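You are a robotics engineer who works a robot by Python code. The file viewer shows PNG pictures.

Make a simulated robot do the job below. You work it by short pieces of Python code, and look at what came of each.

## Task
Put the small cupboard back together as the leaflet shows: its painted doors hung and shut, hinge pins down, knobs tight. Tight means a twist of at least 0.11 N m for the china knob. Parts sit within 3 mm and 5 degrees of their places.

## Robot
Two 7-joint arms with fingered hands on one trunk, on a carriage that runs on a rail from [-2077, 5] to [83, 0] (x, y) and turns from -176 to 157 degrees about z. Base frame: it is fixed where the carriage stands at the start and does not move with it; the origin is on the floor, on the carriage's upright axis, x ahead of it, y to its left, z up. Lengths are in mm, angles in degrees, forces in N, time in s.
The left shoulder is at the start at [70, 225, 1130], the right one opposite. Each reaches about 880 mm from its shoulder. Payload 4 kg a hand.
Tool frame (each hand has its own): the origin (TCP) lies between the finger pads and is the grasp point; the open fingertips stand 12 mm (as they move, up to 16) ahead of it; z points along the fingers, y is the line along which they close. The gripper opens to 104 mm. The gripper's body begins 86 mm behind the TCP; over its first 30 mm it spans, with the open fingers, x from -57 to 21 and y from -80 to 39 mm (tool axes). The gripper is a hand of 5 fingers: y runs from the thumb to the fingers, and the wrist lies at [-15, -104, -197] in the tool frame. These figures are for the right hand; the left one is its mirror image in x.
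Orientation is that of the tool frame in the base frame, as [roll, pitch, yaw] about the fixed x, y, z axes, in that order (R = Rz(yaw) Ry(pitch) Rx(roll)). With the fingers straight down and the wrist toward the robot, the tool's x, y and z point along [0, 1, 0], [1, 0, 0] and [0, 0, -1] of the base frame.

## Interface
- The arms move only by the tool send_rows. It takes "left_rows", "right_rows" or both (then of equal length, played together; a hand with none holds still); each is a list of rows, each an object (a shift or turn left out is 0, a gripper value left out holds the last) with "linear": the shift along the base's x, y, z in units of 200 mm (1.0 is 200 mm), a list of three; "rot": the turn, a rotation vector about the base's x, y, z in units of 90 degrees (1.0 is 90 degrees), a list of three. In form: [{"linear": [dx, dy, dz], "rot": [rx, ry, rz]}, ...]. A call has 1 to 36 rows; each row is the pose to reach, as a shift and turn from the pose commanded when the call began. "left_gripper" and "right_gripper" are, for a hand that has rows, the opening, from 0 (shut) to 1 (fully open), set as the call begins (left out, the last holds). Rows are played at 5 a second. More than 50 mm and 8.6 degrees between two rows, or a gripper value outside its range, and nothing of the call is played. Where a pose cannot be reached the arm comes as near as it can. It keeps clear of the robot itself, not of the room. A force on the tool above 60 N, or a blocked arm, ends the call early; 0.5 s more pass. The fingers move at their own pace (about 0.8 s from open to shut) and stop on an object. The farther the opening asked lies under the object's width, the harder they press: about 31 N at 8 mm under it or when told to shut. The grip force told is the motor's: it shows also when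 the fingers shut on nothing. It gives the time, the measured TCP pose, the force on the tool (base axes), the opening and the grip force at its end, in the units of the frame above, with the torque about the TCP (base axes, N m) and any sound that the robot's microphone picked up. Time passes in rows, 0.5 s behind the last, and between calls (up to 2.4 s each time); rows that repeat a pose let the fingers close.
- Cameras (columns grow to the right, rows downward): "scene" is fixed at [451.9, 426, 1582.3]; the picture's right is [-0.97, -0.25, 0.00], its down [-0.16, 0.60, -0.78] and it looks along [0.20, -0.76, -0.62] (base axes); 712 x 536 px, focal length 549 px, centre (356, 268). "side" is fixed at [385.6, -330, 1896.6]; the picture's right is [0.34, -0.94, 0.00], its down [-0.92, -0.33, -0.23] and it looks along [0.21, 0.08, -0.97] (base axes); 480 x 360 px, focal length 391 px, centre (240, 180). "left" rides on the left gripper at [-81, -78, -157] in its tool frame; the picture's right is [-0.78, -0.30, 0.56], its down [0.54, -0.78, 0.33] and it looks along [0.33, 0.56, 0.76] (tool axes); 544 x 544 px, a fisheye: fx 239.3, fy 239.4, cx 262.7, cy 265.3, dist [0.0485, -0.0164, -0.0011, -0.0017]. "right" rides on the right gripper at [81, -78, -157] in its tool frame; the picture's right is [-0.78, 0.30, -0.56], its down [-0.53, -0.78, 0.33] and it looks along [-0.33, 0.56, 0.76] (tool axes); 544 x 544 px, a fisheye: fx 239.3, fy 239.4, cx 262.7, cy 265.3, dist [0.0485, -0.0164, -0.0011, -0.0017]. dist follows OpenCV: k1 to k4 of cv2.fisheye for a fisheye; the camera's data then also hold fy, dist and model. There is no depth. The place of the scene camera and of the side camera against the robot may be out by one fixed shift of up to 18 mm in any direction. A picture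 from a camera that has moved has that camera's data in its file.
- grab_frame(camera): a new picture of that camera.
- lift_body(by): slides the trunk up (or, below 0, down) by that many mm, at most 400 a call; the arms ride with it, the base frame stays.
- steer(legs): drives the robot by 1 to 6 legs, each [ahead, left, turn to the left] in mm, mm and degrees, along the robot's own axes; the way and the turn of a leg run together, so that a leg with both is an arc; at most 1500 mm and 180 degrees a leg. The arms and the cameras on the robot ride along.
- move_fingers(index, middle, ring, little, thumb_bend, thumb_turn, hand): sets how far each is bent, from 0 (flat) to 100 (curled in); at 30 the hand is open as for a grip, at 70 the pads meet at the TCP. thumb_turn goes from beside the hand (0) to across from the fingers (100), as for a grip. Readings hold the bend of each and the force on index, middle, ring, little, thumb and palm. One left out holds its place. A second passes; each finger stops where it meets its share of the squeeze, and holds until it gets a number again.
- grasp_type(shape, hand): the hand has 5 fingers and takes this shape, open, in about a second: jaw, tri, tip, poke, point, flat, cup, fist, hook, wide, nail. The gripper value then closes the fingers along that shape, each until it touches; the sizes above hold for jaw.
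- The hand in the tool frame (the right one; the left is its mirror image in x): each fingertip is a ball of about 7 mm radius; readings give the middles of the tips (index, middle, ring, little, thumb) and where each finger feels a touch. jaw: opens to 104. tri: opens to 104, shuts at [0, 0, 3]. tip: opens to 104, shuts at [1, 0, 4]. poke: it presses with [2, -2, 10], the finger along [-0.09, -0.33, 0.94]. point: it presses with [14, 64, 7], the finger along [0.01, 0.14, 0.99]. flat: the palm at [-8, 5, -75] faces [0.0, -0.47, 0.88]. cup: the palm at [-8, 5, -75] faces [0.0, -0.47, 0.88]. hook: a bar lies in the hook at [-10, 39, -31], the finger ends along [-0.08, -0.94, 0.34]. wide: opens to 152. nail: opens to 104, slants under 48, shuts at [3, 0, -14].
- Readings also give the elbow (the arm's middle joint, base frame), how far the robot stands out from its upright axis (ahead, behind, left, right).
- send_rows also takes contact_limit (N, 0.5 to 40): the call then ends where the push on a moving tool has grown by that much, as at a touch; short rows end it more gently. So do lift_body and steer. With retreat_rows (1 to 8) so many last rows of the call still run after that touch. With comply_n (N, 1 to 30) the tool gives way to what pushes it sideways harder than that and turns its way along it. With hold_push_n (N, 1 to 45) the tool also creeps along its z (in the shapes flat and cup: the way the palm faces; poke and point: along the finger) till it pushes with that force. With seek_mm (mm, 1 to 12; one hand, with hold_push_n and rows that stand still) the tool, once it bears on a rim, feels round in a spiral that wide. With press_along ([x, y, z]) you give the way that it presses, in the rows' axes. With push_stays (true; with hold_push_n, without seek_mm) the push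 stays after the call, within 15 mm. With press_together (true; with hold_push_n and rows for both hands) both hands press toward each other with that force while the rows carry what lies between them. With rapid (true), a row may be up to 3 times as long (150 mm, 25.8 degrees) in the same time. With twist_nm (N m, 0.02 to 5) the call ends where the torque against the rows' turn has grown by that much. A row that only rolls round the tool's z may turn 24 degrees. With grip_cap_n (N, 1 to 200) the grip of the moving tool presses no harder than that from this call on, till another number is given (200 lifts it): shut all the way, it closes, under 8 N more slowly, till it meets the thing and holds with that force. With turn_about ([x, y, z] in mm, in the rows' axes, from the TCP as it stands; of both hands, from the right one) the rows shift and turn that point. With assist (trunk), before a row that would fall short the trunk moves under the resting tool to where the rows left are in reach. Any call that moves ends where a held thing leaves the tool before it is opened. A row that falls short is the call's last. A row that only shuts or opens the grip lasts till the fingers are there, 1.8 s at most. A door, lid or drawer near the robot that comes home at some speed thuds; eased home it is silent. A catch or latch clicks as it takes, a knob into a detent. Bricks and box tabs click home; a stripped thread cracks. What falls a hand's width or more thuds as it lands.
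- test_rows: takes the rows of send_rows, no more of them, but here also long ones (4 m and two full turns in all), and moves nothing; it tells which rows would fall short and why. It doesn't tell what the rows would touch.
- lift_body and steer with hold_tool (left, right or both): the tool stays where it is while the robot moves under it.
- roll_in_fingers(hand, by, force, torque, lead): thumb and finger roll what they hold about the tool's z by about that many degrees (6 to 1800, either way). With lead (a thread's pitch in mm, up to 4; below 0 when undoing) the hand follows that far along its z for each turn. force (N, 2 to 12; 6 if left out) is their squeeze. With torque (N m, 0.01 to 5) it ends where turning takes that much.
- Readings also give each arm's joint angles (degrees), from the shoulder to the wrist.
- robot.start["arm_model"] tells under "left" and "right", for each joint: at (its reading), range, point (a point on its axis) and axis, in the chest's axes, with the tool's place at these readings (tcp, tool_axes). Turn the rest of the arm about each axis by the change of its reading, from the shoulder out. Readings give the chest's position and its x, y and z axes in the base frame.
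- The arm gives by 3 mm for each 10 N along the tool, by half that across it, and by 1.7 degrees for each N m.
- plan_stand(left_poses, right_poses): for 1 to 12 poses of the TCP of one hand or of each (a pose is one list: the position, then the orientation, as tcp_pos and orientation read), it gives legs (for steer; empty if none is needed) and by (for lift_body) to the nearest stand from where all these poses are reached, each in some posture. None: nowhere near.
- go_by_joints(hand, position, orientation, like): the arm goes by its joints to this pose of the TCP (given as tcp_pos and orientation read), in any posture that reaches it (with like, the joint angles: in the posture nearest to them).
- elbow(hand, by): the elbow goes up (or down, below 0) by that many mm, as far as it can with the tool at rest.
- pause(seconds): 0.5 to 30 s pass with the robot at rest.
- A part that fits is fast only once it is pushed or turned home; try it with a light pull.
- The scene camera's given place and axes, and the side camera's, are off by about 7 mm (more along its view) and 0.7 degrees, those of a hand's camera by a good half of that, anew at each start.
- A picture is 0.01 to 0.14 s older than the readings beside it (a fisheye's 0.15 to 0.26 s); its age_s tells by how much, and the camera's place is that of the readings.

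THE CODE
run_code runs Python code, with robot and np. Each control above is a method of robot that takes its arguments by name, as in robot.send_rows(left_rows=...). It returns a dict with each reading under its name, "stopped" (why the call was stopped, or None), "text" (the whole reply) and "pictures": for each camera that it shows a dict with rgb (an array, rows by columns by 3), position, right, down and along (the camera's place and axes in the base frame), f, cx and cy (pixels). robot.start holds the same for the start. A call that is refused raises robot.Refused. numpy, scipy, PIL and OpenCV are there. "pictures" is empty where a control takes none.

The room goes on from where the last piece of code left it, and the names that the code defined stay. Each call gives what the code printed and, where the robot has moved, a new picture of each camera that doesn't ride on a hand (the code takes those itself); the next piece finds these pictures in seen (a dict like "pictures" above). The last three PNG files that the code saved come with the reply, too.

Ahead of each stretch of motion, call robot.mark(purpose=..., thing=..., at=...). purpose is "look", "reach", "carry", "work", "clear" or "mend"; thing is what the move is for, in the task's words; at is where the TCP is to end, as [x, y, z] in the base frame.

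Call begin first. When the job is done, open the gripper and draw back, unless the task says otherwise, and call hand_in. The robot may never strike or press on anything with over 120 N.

Request:
begin()

```text
The code runs in /workdir/runs/start0.
time: 0.0
left_tcp_pos: [624.7, 10.6, 1260.2]
left_orientation: [-180.0, 0.0, 90.1]
left_ft_force: [0.1, -0.4, -0.1]
left_moment: [0.0, 0.0, -0.01]
left_grip_width: 103.5
left_grip_force: 0.0
left_shape: jaw
left_bend: [30.0, 30.0, 30.0, 30.0, 30.0, 97.0]
left_finger forces: [0.0, 0.0, 0.0, 0.0, 0.0, 0.1]
left_fingertips: [[-5.7, 57.7, 2.8], [10.6, 59.5, 4.5], [28.4, 60.2, -0.3], [42.5, 57.2, -18.8], [-0.2, -58.9, 1.9]]
left_joint angles: [104.8, 0.7, -45.5, 60.0, 45.6, -111.8, 41.3]
left_elbow: [395.2, 216.0, 1231.8]
right_tcp_pos: [448.0, -437.4, 1248.5]
right_orientation: [-180.0, 0.0, 90.0]
right_ft_force: [-0.5, 0.1, -0.5]
right_moment: [0.04, 0.0, -0.01]
right_grip_width: 103.5
right_grip_force: 0.1
right_shape: jaw
right_bend: [30.0, 30.0, 30.0, 30.0, 30.0, 97.0]
right_finger forces: [0.0, 0.0, 0.1, 0.0, 0.0, 0.0]
right_fingertips: [[6.3, 58.2, 1.8], [-11.1, 59.4, 3.9], [-28.4, 58.5, 0.6], [-42.8, 57.0, -18.7], [-0.3, -58.7, 1.5]]
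right_joint angles: [7.0, 117.9, 24.7, 95.1, 113.4, -80.3, 16.1]
right_elbow: [66.4, -522.7, 1296.4]
trunk travel left (down, up): [-625.0, 315.0]
robot x, y, heading: [-1.8, -0.9, 0.0]
stands out: [701.0, 2297.0, 293.0, 595.0]
chest position: [-0.4, -0.5, 1129.8]
chest axes: [[1.0, 0.0, 0.0], [0.0, 1.0, 0.0], [0.0, 0.0, 1.0]]
at 0 s; pictures: scene, side
```

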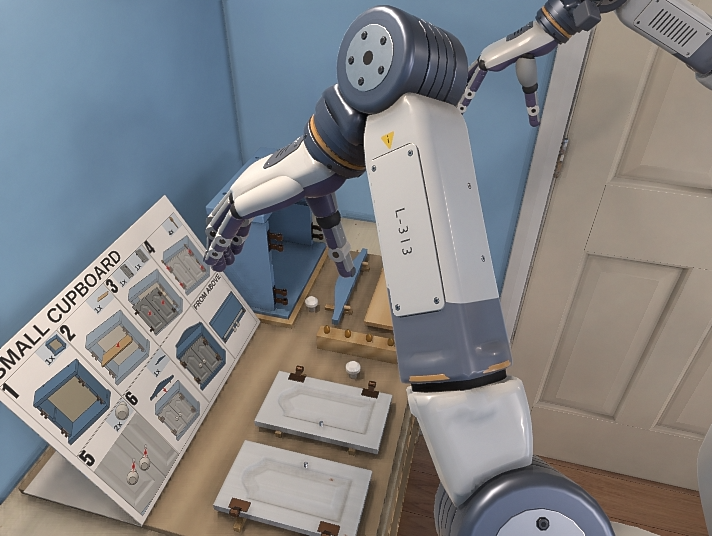

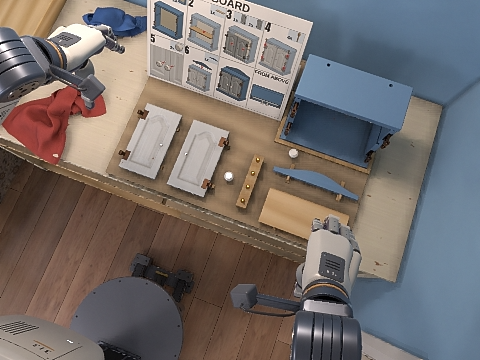

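```python
from PIL import Image
import cv2, json
st=robot.start
print(st.keys())
print(st['text'] if 'text' in st else '')
print(json.dumps(st['arm_model'],default=str))
P={}
for c in ['scene','side','left','right']:
    r=robot.grab_frame(camera=c)
    p=r['pictures'][c]; P[c]=p
    print(c,{k:v for k,v in p.items() if k!='rgb'})
def save(p,name,scale=2,box=None):
    im=p['rgb'] if isinstance(p,dict) else p
    if box: im=im[box[1]:box[3],box[0]:box[2]]
    im=cv2.resize(np.ascontiguousarray(im),None,fx=scale,fy=scale,interpolation=cv2.INTER_CUBIC)
    Image.fromarray(im).save(name)
save(P['left'],'l.png',2);save(P['right'],'r.png',2);save(P['side'],'side.png',3)
```

```text
dict_keys(['stopped', 'text', 'time', 'left_tcp_pos', 'left_orientation', 'left_ft_force', 'left_moment', 'left_grip_width', 'left_grip_force', 'left_shape', 'left_bend', 'left_finger forces', 'left_fingertips', 'left_joint angles', 'left_elbow', 'right_tcp_pos', 'right_orientation', 'right_ft_force', 'right_moment', 'right_grip_width', 'right_grip_force', 'right_shape', 'right_bend', 'right_finger forces', 'right_fingertips', 'right_joint angles', 'right_elbow', 'trunk travel left (down, up)', 'robot x, y, heading', 'stands out', 'chest position', 'chest axes', 'pictures', 'arm_model'])
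time: 0.0
left_tcp_pos: [624.7, 10.6, 1260.2]
left_orientation: [-180.0, 0.0, 90.1]
left_ft_force: [0.1, -0.4, -0.1]
left_moment: [0.0, 0.0, -0.01]
left_grip_width: 103.5
left_grip_force: 0.0
left_shape: jaw
left_bend: [30.0, 30.0, 30.0, 30.0, 30.0, 97.0]
left_finger forces: [0.0, 0.0, 0.0, 0.0, 0.0, 0.1]
left_fingertips: [[-5.7, 57.7, 2.8], [10.6, 59.5, 4.5], [28.4, 60.2, -0.3], [42.5, 57.2, -18.8], [-0.2, -58.9, 1.9]]
left_joint angles: [104.8, 0.7, -45.5, 60.0, 45.6, -111.8, 41.3]
left_elbow: [395.2, 216.0, 1231.8]
right_tcp_pos: [448.0, -437.4, 1248.5]
right_orientation: [-180.0, 0.0, 90.0]
right_ft_force: [-0.5, 0.1, -0.5]
right_moment: [0.04, 0.0, -0.01]
right_grip_width: 103.5
right_grip_force: 0.1
right_shape: jaw
right_bend: [30.0, 30.0, 30.0, 30.0, 30.0, 97.0]
right_finger forces: [0.0, 0.0, 0.1, 0.0, 0.0, 0.0]
right_fingertips: [[6.3, 58.2, 1.8], [-11.1, 59.4, 3.9], [-28.4, 58.5, 0.6], [-42.8, 57.0, -18.7], [-0.3, -58.7, 1.5]]
right_joint angles: [7.0, 117.9, 24.7, 95.1, 113.4, -80.3, 16.1]
right_elbow: [66.4, -522.7, 1296.4]
trunk travel left (down, up): [-625.0, 315.0]
robot x, y, heading: [-1.8, -0.9, 0.0]
stands out: [701.0, 2297.0, 293.0, 595.0]
chest position: [-0.4, -0.5, 1129.8]
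chest axes: [[1.0, 0.0, 0.0], [0.0, 1.0, 0.0], [0.0, 0.0, 1.0]]
{"left": {"at": [104.83, 0.65, -45.51, 59.97, 45.6, -111.79, 41.28], "range": [[-66.0, 170.0], [-23.0, 147.0], [-147.0, 147.0], [2.0, 144.0], [-164.0, 164.0], [-115.0, 115.0], [-172.0, 172.0]], "point": [[70.0, 155.0, 0.0], [70.0, 225.0, 0.0], [168.6, 226.1, 26.1], [395.2, 214.6, 100.6], [448.0, 159.3, 171.6], [520.9, 26.1, 327.5], [554.0, 26.1, 283.5]], "axis": [[0.0, -1.0, 0.0], [-0.2559, 0.0, 0.9667], [-0.9666, -0.0113, -0.2559], [0.1903, -0.7007, -0.6876], [-0.3352, 0.6119, -0.7164], [-0.5262, -0.7523, -0.3964], [-0.6013, -0.0005, 0.799]], "slides": [false, false, false, false, false, false, false], "tcp": [625.2, 11.2, 130.2], "tool_axes": [[-0.0012, 1.0, -0.0003], [1.0, 0.0012, -0.0007], [-0.0007, -0.0003, -1.0]]}, "right": {"at": [7.05, 117.88, 24.68, 95.06, 113.42, -80.26, 16.05], "range": [[-66.0, 170.0], [-23.0, 147.0], [-147.0, 147.0], [2.0, 144.0], [-164.0, 164.0], [-115.0, 115.0], [-172.0, 172.0]], "point": [[70.0, -155.0, 0.0], [70.0, -225.0, 0.0], [64.1, -315.2, 47.3], [67.6, -521.6, 167.4], [155.8, -511.0, 222.0], [342.6, -451.7, 316.7], [375.7, -451.7, 272.7]], "axis": [[0.0, -1.0, 0.0], [-0.9924, 0.0, -0.1227], [-0.0574, -0.8839, 0.4641], [-0.513, 0.4249, 0.7458], [0.8582, 0.2725, 0.435], [0.2208, -0.961, 0.1664], [0.6019, 0.0, -0.7985]], "slides": [false, false, false, false, false, false, false], "tcp": [447.0, -436.7, 119.4], "tool_axes": [[0.0, 1.0, 0.0], [1.0, 0.0, 0.0002], [0.0002, 0.0, -1.0]]}}
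scene {'position': array([ 451.9,  426. , 1582.3]), 'right': array([-0.968 , -0.2509,  0.    ]), 'down': array([-0.1568,  0.6048, -0.7808]), 'along': array([ 0.1959, -0.7559, -0.6247]), 'f': 549.3, 'cx': 356.0, 'cy': 268.0, 'age_s': 0.072}
side {'position': array([ 385.6, -330. , 1896.6]), 'right': array([ 0.3409, -0.9401,  0.    ]), 'down': array([-0.9152, -0.3318, -0.2285]), 'along': array([ 0.2149,  0.0779, -0.9735]), 'f': 391.4, 'cx': 240.0, 'cy': 180.0, 'age_s': 0.035}
left {'position': array([ 547.3,  -70.3, 1416.3]), 'right': array([-0.2943, -0.7776, -0.5557]), 'down': array([-0.7777,  0.5327, -0.3336]), 'along': array([ 0.5554,  0.334 , -0.7616]), 'f': 239.3, 'cx': 262.7, 'cy': 265.3, 'fy': 239.4, 'dist': array([ 0.0485, -0.0164, -0.0011, -0.0017]), 'model': 'fisheye', 'age_s': 0.18}
right {'position': array([ 367.9, -355.9, 1407.2]), 'right': array([ 0.2967, -0.777 ,  0.5552]), 'down': array([-0.777 , -0.5344, -0.3328]), 'along': array([ 0.5552, -0.3326, -0.7623]), 'f': 239.3, 'cx': 262.7, 'cy': 265.3, 'fy': 239.4, 'dist': array([ 0.0485, -0.0164, -0.0011, -0.0017]), 'model': 'fisheye', 'age_s': 0.231}
at 0 s; pictures: l.png, r.png, side.png
```

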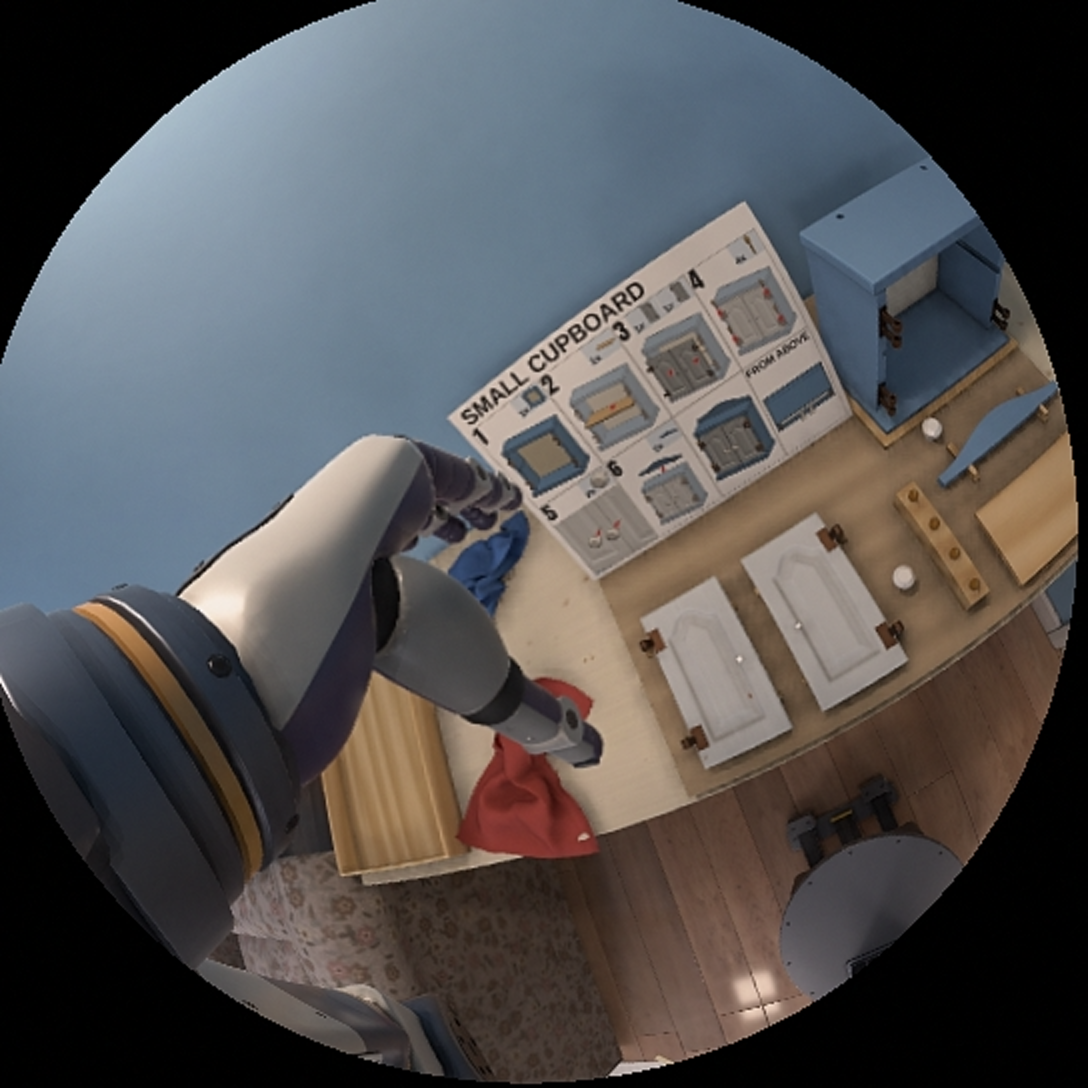

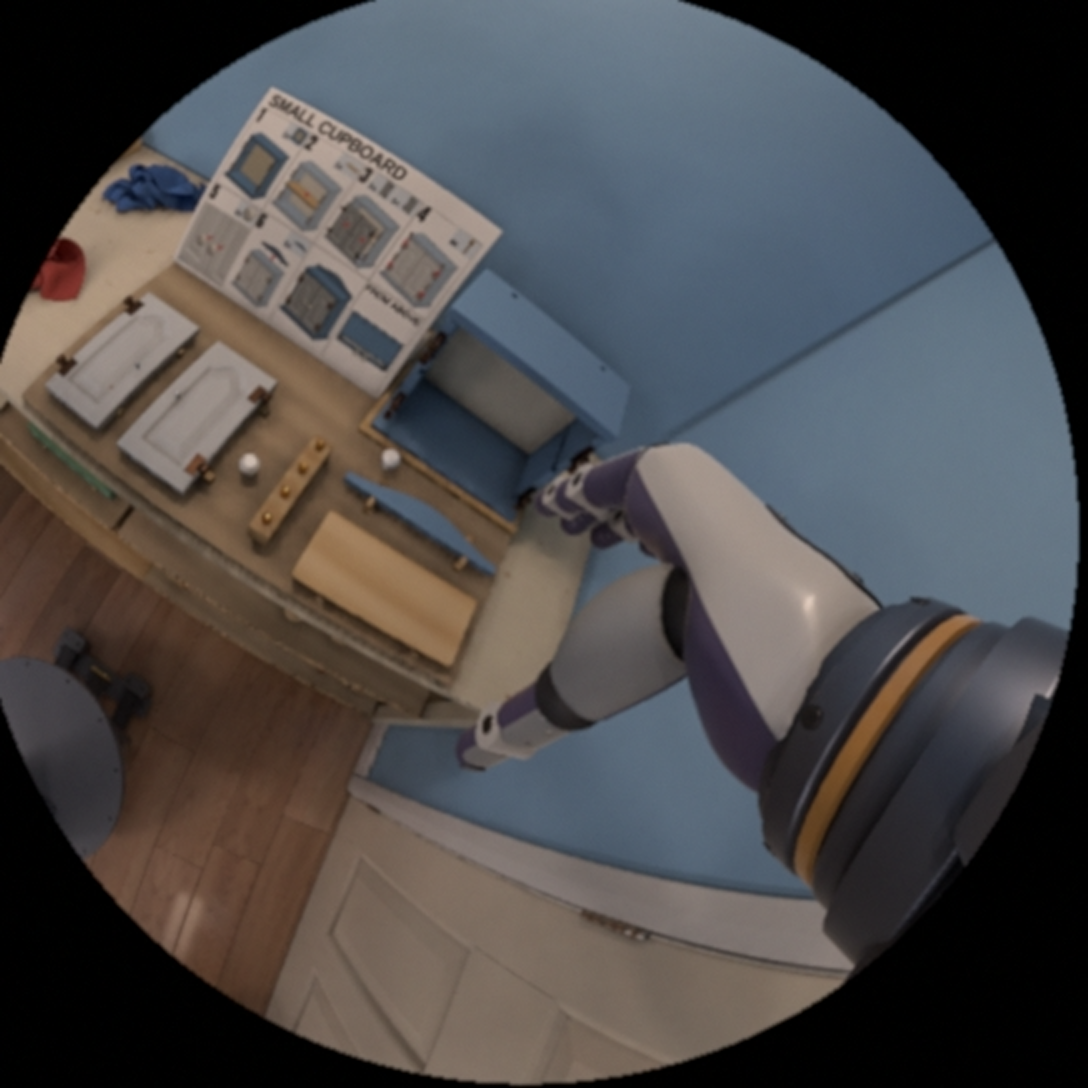

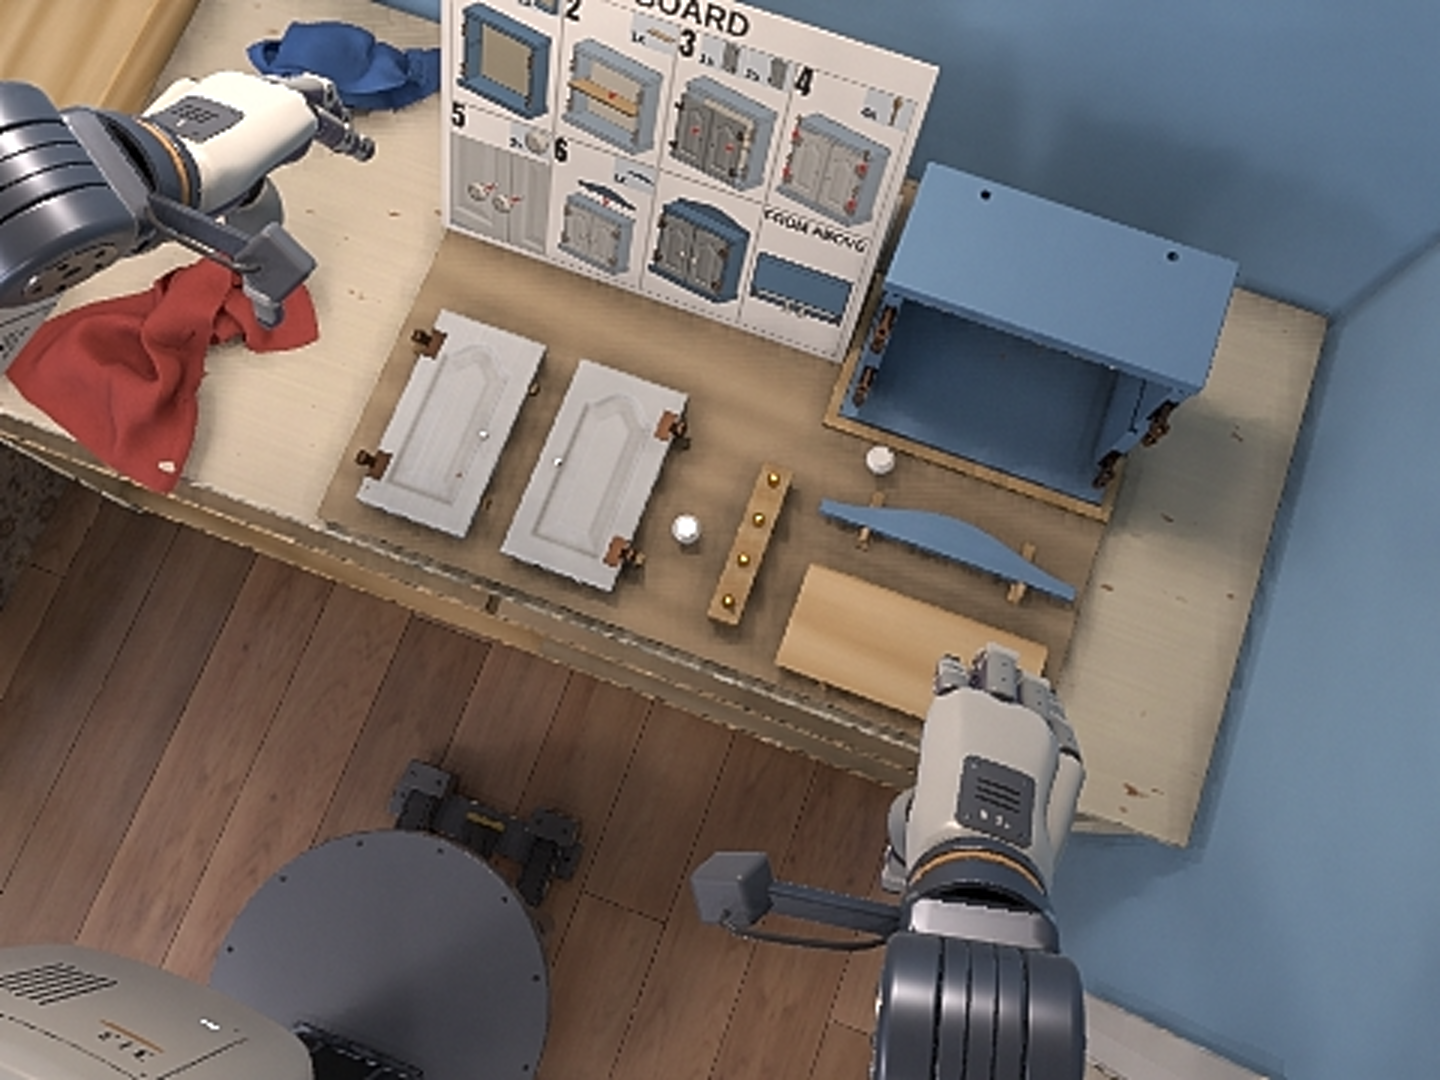

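```python
def grab(c,n=1):
    acc=[]
    for i in range(n):
        p=robot.grab_frame(camera=c)['pictures'][c]; acc.append(p['rgb'].astype(float))
    p=dict(p); p['rgb']=np.clip(np.mean(acc,0)+.5,0,255).astype(np.uint8)
    return p
for c in ['scene','side','left','right']: P[c]=grab(c,6)
P0=dict(P)
def warp(p,quad,W=1400,H=1000):
    M=cv2.getPerspectiveTransform(np.float32([[0,0],[W,0],[W,H],[0,H]]),np.float32(quad))
    return cv2.warpPerspective(p['rgb'],M,(W,H),flags=cv2.INTER_CUBIC|cv2.WARP_INVERSE_MAP)
Image.fromarray(warp(P['scene'],[[-35,365],[165,194],[261,322],[141,526]])).save('a.png')
Image.fromarray(warp(P['left'],[[222,207],[373,100],[427,208],[298,291]])).save('b.png')
save(P['scene'],'c.png',4,(180,190,440,536))
```

```text
at 0 s; pictures: a.png, b.png, c.png
```

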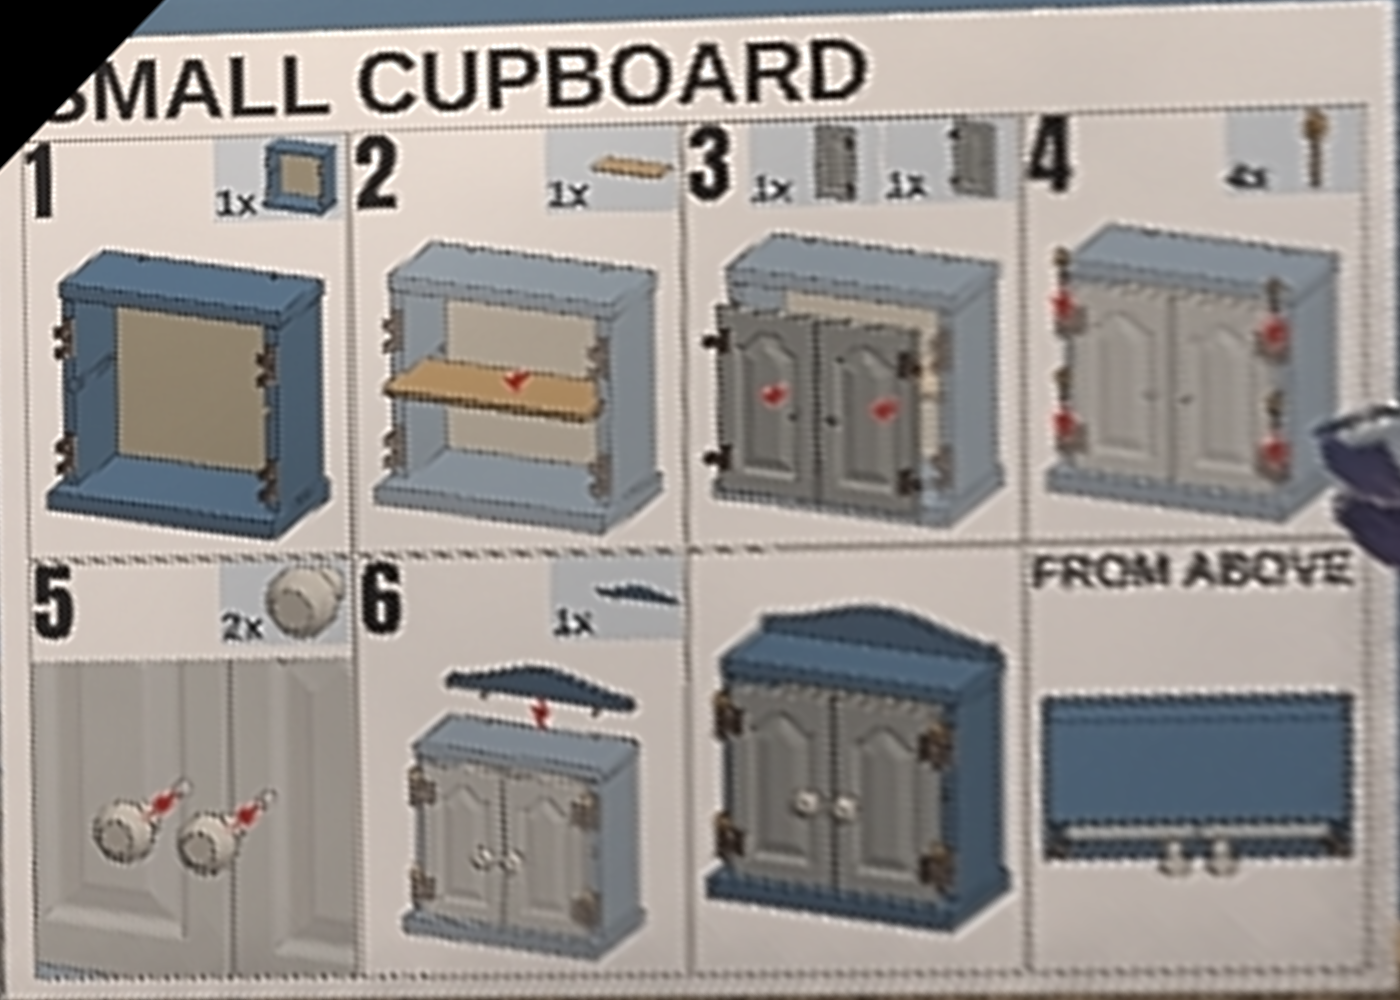

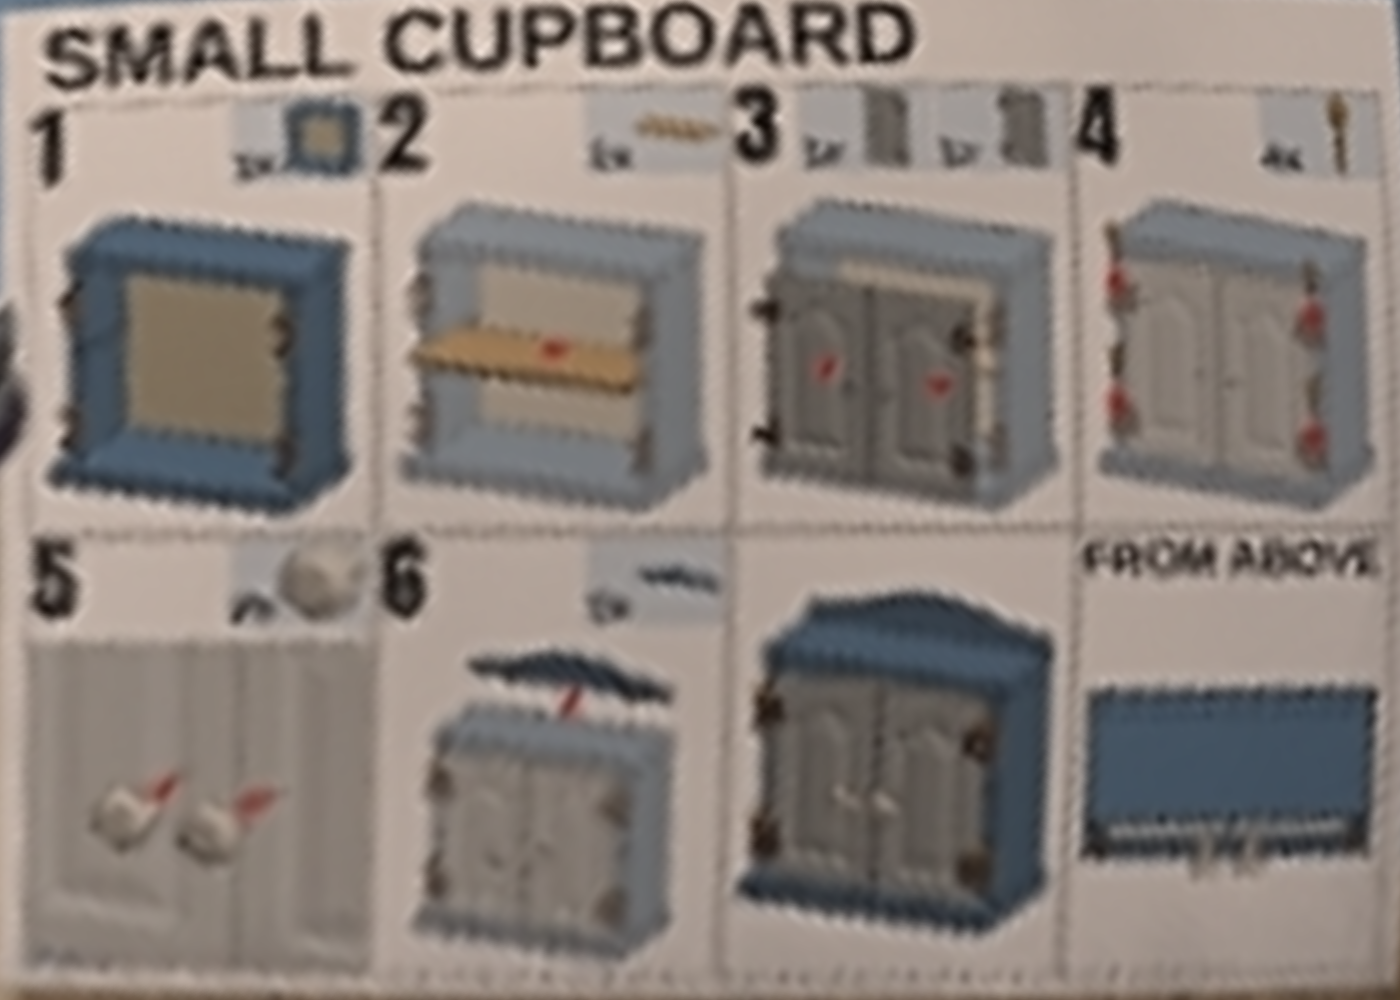

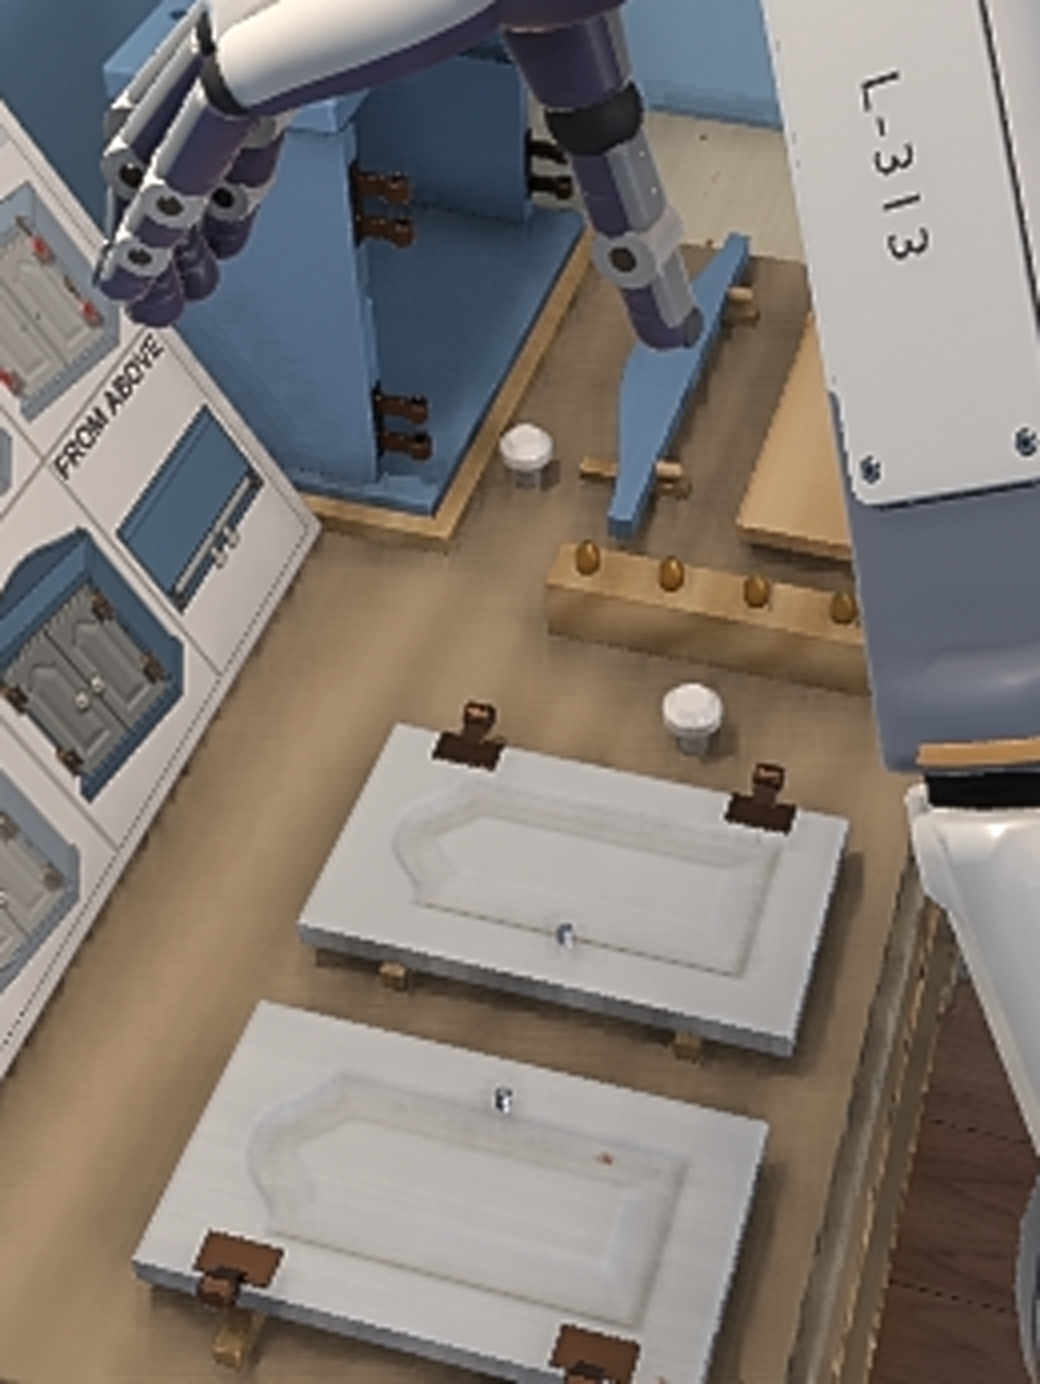

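```python
from scipy.spatial.transform import Rotation as Rot
from scipy.optimize import least_squares
from PIL import ImageDraw
np.set_printoptions(precision=2,suppress=True,linewidth=160)
def camR(p): return np.array([p['right'],p['down'],p['along']],float)
def proj(p,X):
    X=np.atleast_2d(np.array(X,float)); c=(X-p['position'])@camR(p).T
    if p.get('model')=='fisheye':
        r=np.hypot(c[:,0],c[:,1]); th=np.arctan2(r,c[:,2]); k=p['dist']
        td=th*(1+k[0]*th**2+k[1]*th**4+k[2]*th**6+k[3]*th**8)
        s=td/np.maximum(r,1e-9)
        return np.c_[p['f']*c[:,0]*s+p['cx'],p['fy']*c[:,1]*s+p['cy']]
    return np.c_[p['f']*c[:,0]/c[:,2]+p['cx'],p['f']*c[:,1]/c[:,2]+p['cy']]
def ray(p,uv):
    u,v=uv
    if p.get('model')=='fisheye':
        x=(u-p['cx'])/p['f']; y=(v-p['cy'])/p['fy']; td=np.hypot(x,y); th=td; k=p['dist']
        for i in range(30): th=td/(1+k[0]*th**2+k[1]*th**4+k[2]*th**6+k[3]*th**8)
        d=np.array([x/td*np.sin(th),y/td*np.sin(th),np.cos(th)])
    else:
        d=np.array([(u-p['cx'])/p['f'],(v-p['cy'])/p['f'],1.])
    d=np.linalg.solve(camR(p),d); return d/np.linalg.norm(d)
def tri(obs):
    A=np.zeros((3,3));b=np.zeros(3)
    for p,uv in obs:
        d=ray(p,uv);M=np.eye(3)-np.outer(d,d);A+=M;b+=M@p['position']
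    X=np.linalg.solve(A,b)
    X=least_squares(lambda X:np.concatenate([proj(p,X)[0]-uv for p,uv in obs]),X).x
    return X,np.array([proj(p,X)[0]-uv for p,uv in obs])
def onplane(p,uv,val,ax=2):
    d=ray(p,uv); return p['position']+d*(val-p['position'][ax])/d[ax]
def crop(p,box,scale,name=None,step=10,gamma=1.0,pts=None,lines=None):
    x0,y0,x1,y1=box
    im=p['rgb'][y0:y1,x0:x1]
    if gamma!=1: im=(255*(im/255.)**gamma).astype(np.uint8)
    im=Image.fromarray(cv2.resize(np.ascontiguousarray(im),None,fx=scale,fy=scale,interpolation=cv2.INTER_CUBIC))
    d=ImageDraw.Draw(im)
    f=lambda u,v:((u-x0+.5)*scale-.5,(v-y0+.5)*scale-.5)
    if step:
      for u in range((x0//step+1)*step,x1,step):
        d.line([f(u,y0)[0],0,f(u,y0)[0],8],fill=(255,255,0)); d.text((f(u,y0)[0]-8,9),str(u),fill=(255,255,0))
        for v in range((y0//step+1)*step,y1,step):
            a,b=f(u,v); d.ellipse([a-1,b-1,a+1,b+1],fill=(255,255,0))
      for v in range((y0//step+1)*step,y1,step):
        d.line([0,f(x0,v)[1],8,f(x0,v)[1]],fill=(255,255,0)); d.text((10,f(x0,v)[1]-5),str(v),fill=(255,255,0))
    if pts is not None:
        for uv in proj(p,pts):
            a,b=f(*uv); d.line([a-5,b,a+5,b],fill=(255,0,0)); d.line([a,b-5,a,b+5],fill=(255,0,0))
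    if lines is not None:
        for L in lines:
            L=np.array(L,float); Q=np.concatenate([np.linspace(L[i],L[i+1],8) for i in range(len(L)-1)])
            d.line([f(*uv) for uv in proj(p,Q)],fill=(0,255,0))
    if name: im.save(name)
    return im
crop(P['side'],(110,90,270,220),9,'a.png')
crop(P['side'],(250,45,420,245),7,'b.png')
crop(P['left'],(310,230,500,395),7,'c.png')
```

```text
at 0 s; pictures: a.png, b.png, c.png
```

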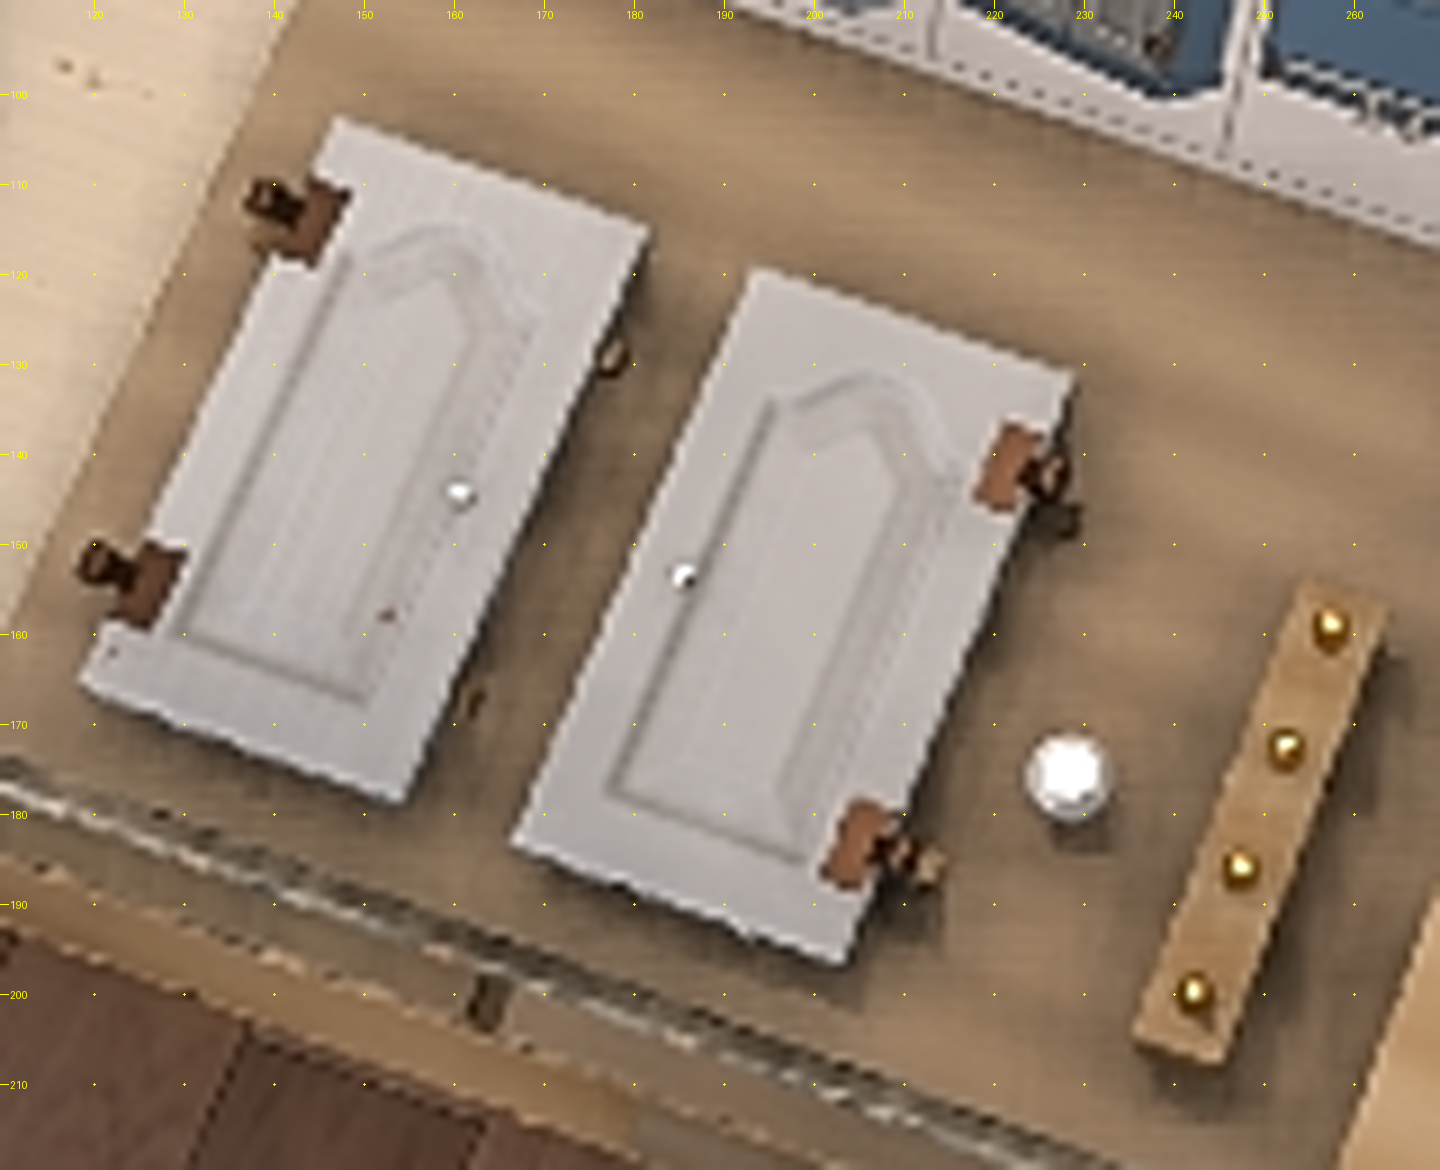

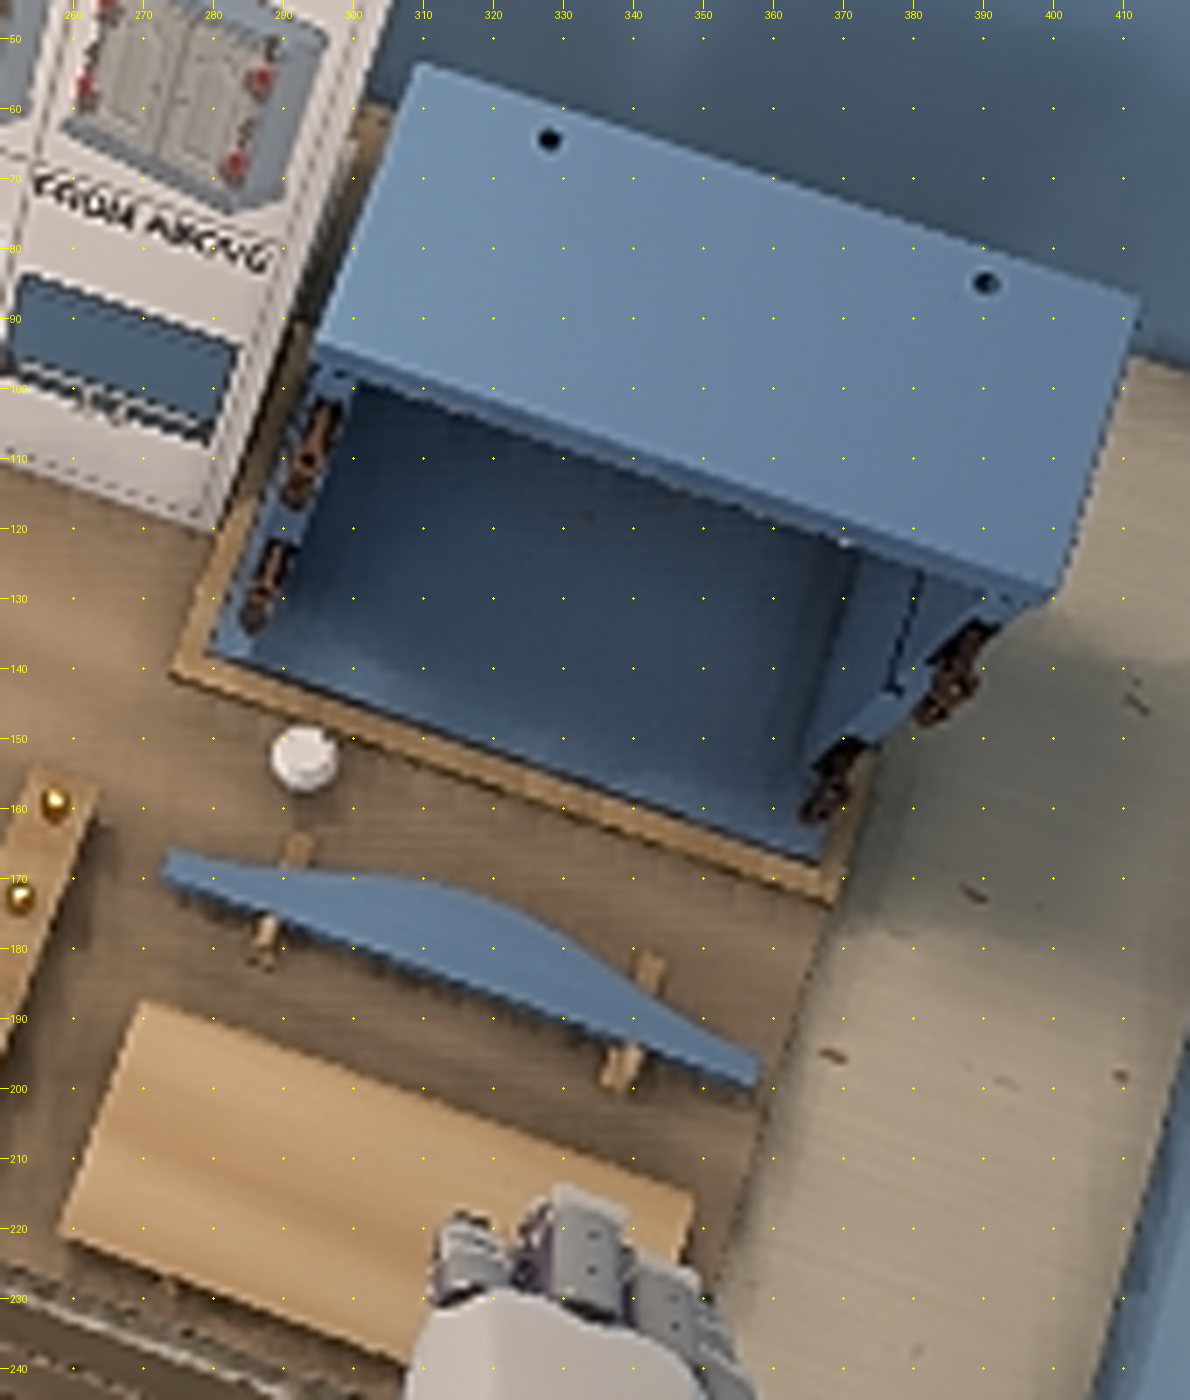

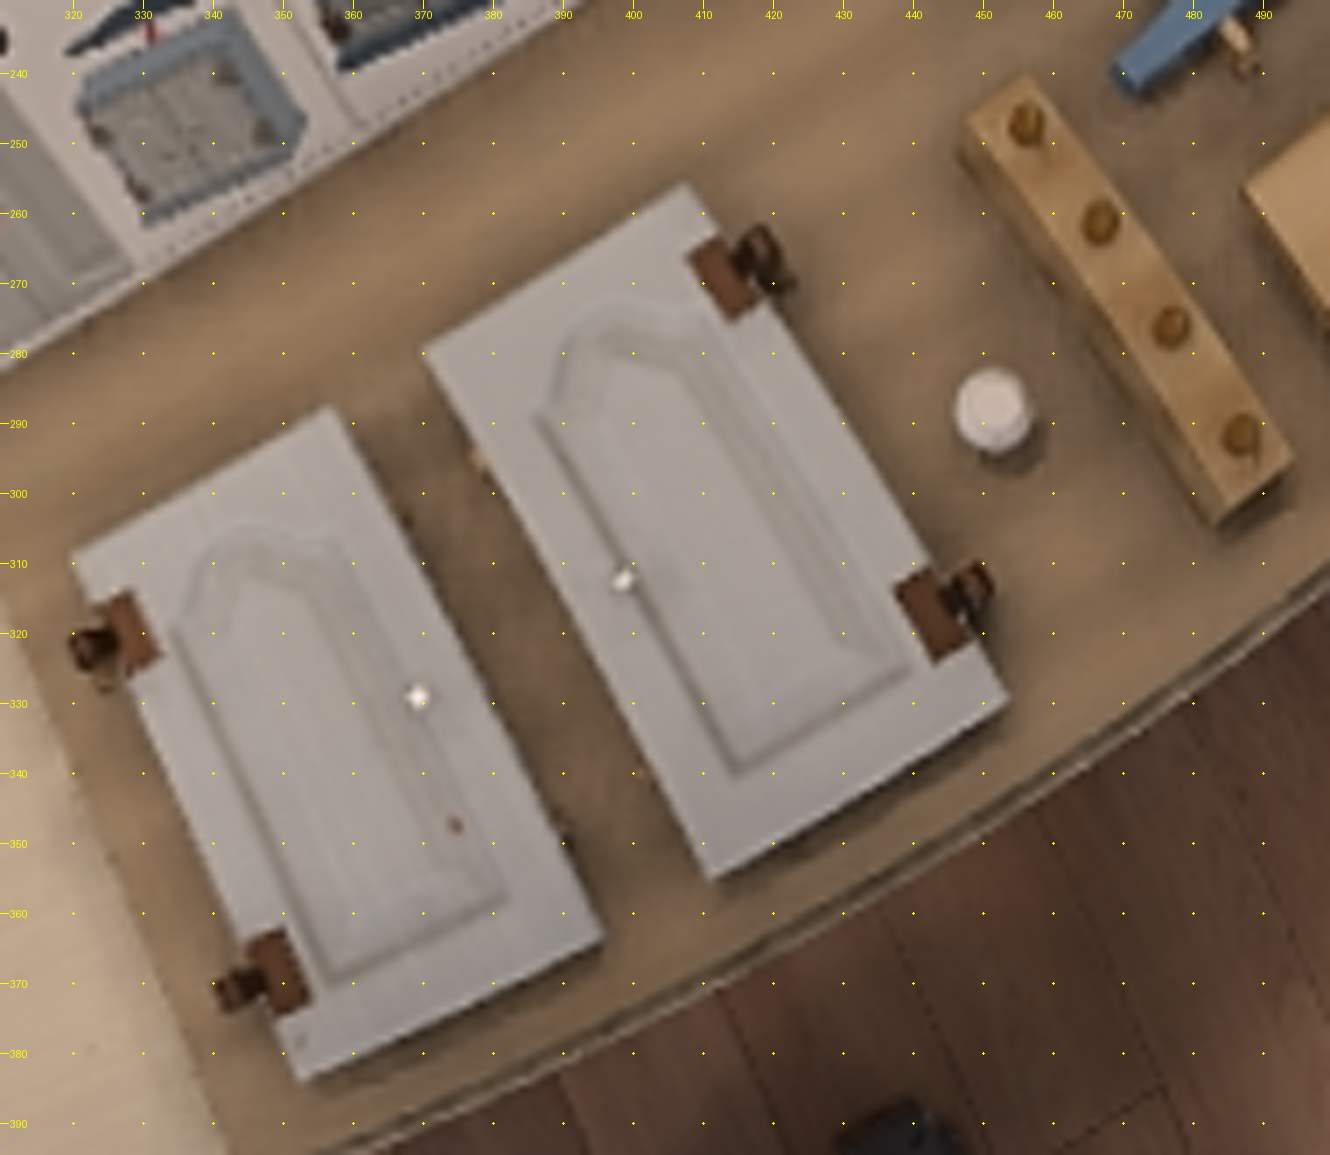

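```python
crop(P['left'],(390,70,544,310),6,'a.png',gamma=.7)
crop(P['right'],(15,135,175,280),8,'b.png',gamma=.7)
crop(P['right'],(135,125,325,345),6,'c.png',gamma=.7)
```

```text
at 0 s; pictures: a.png, b.png, c.png
```

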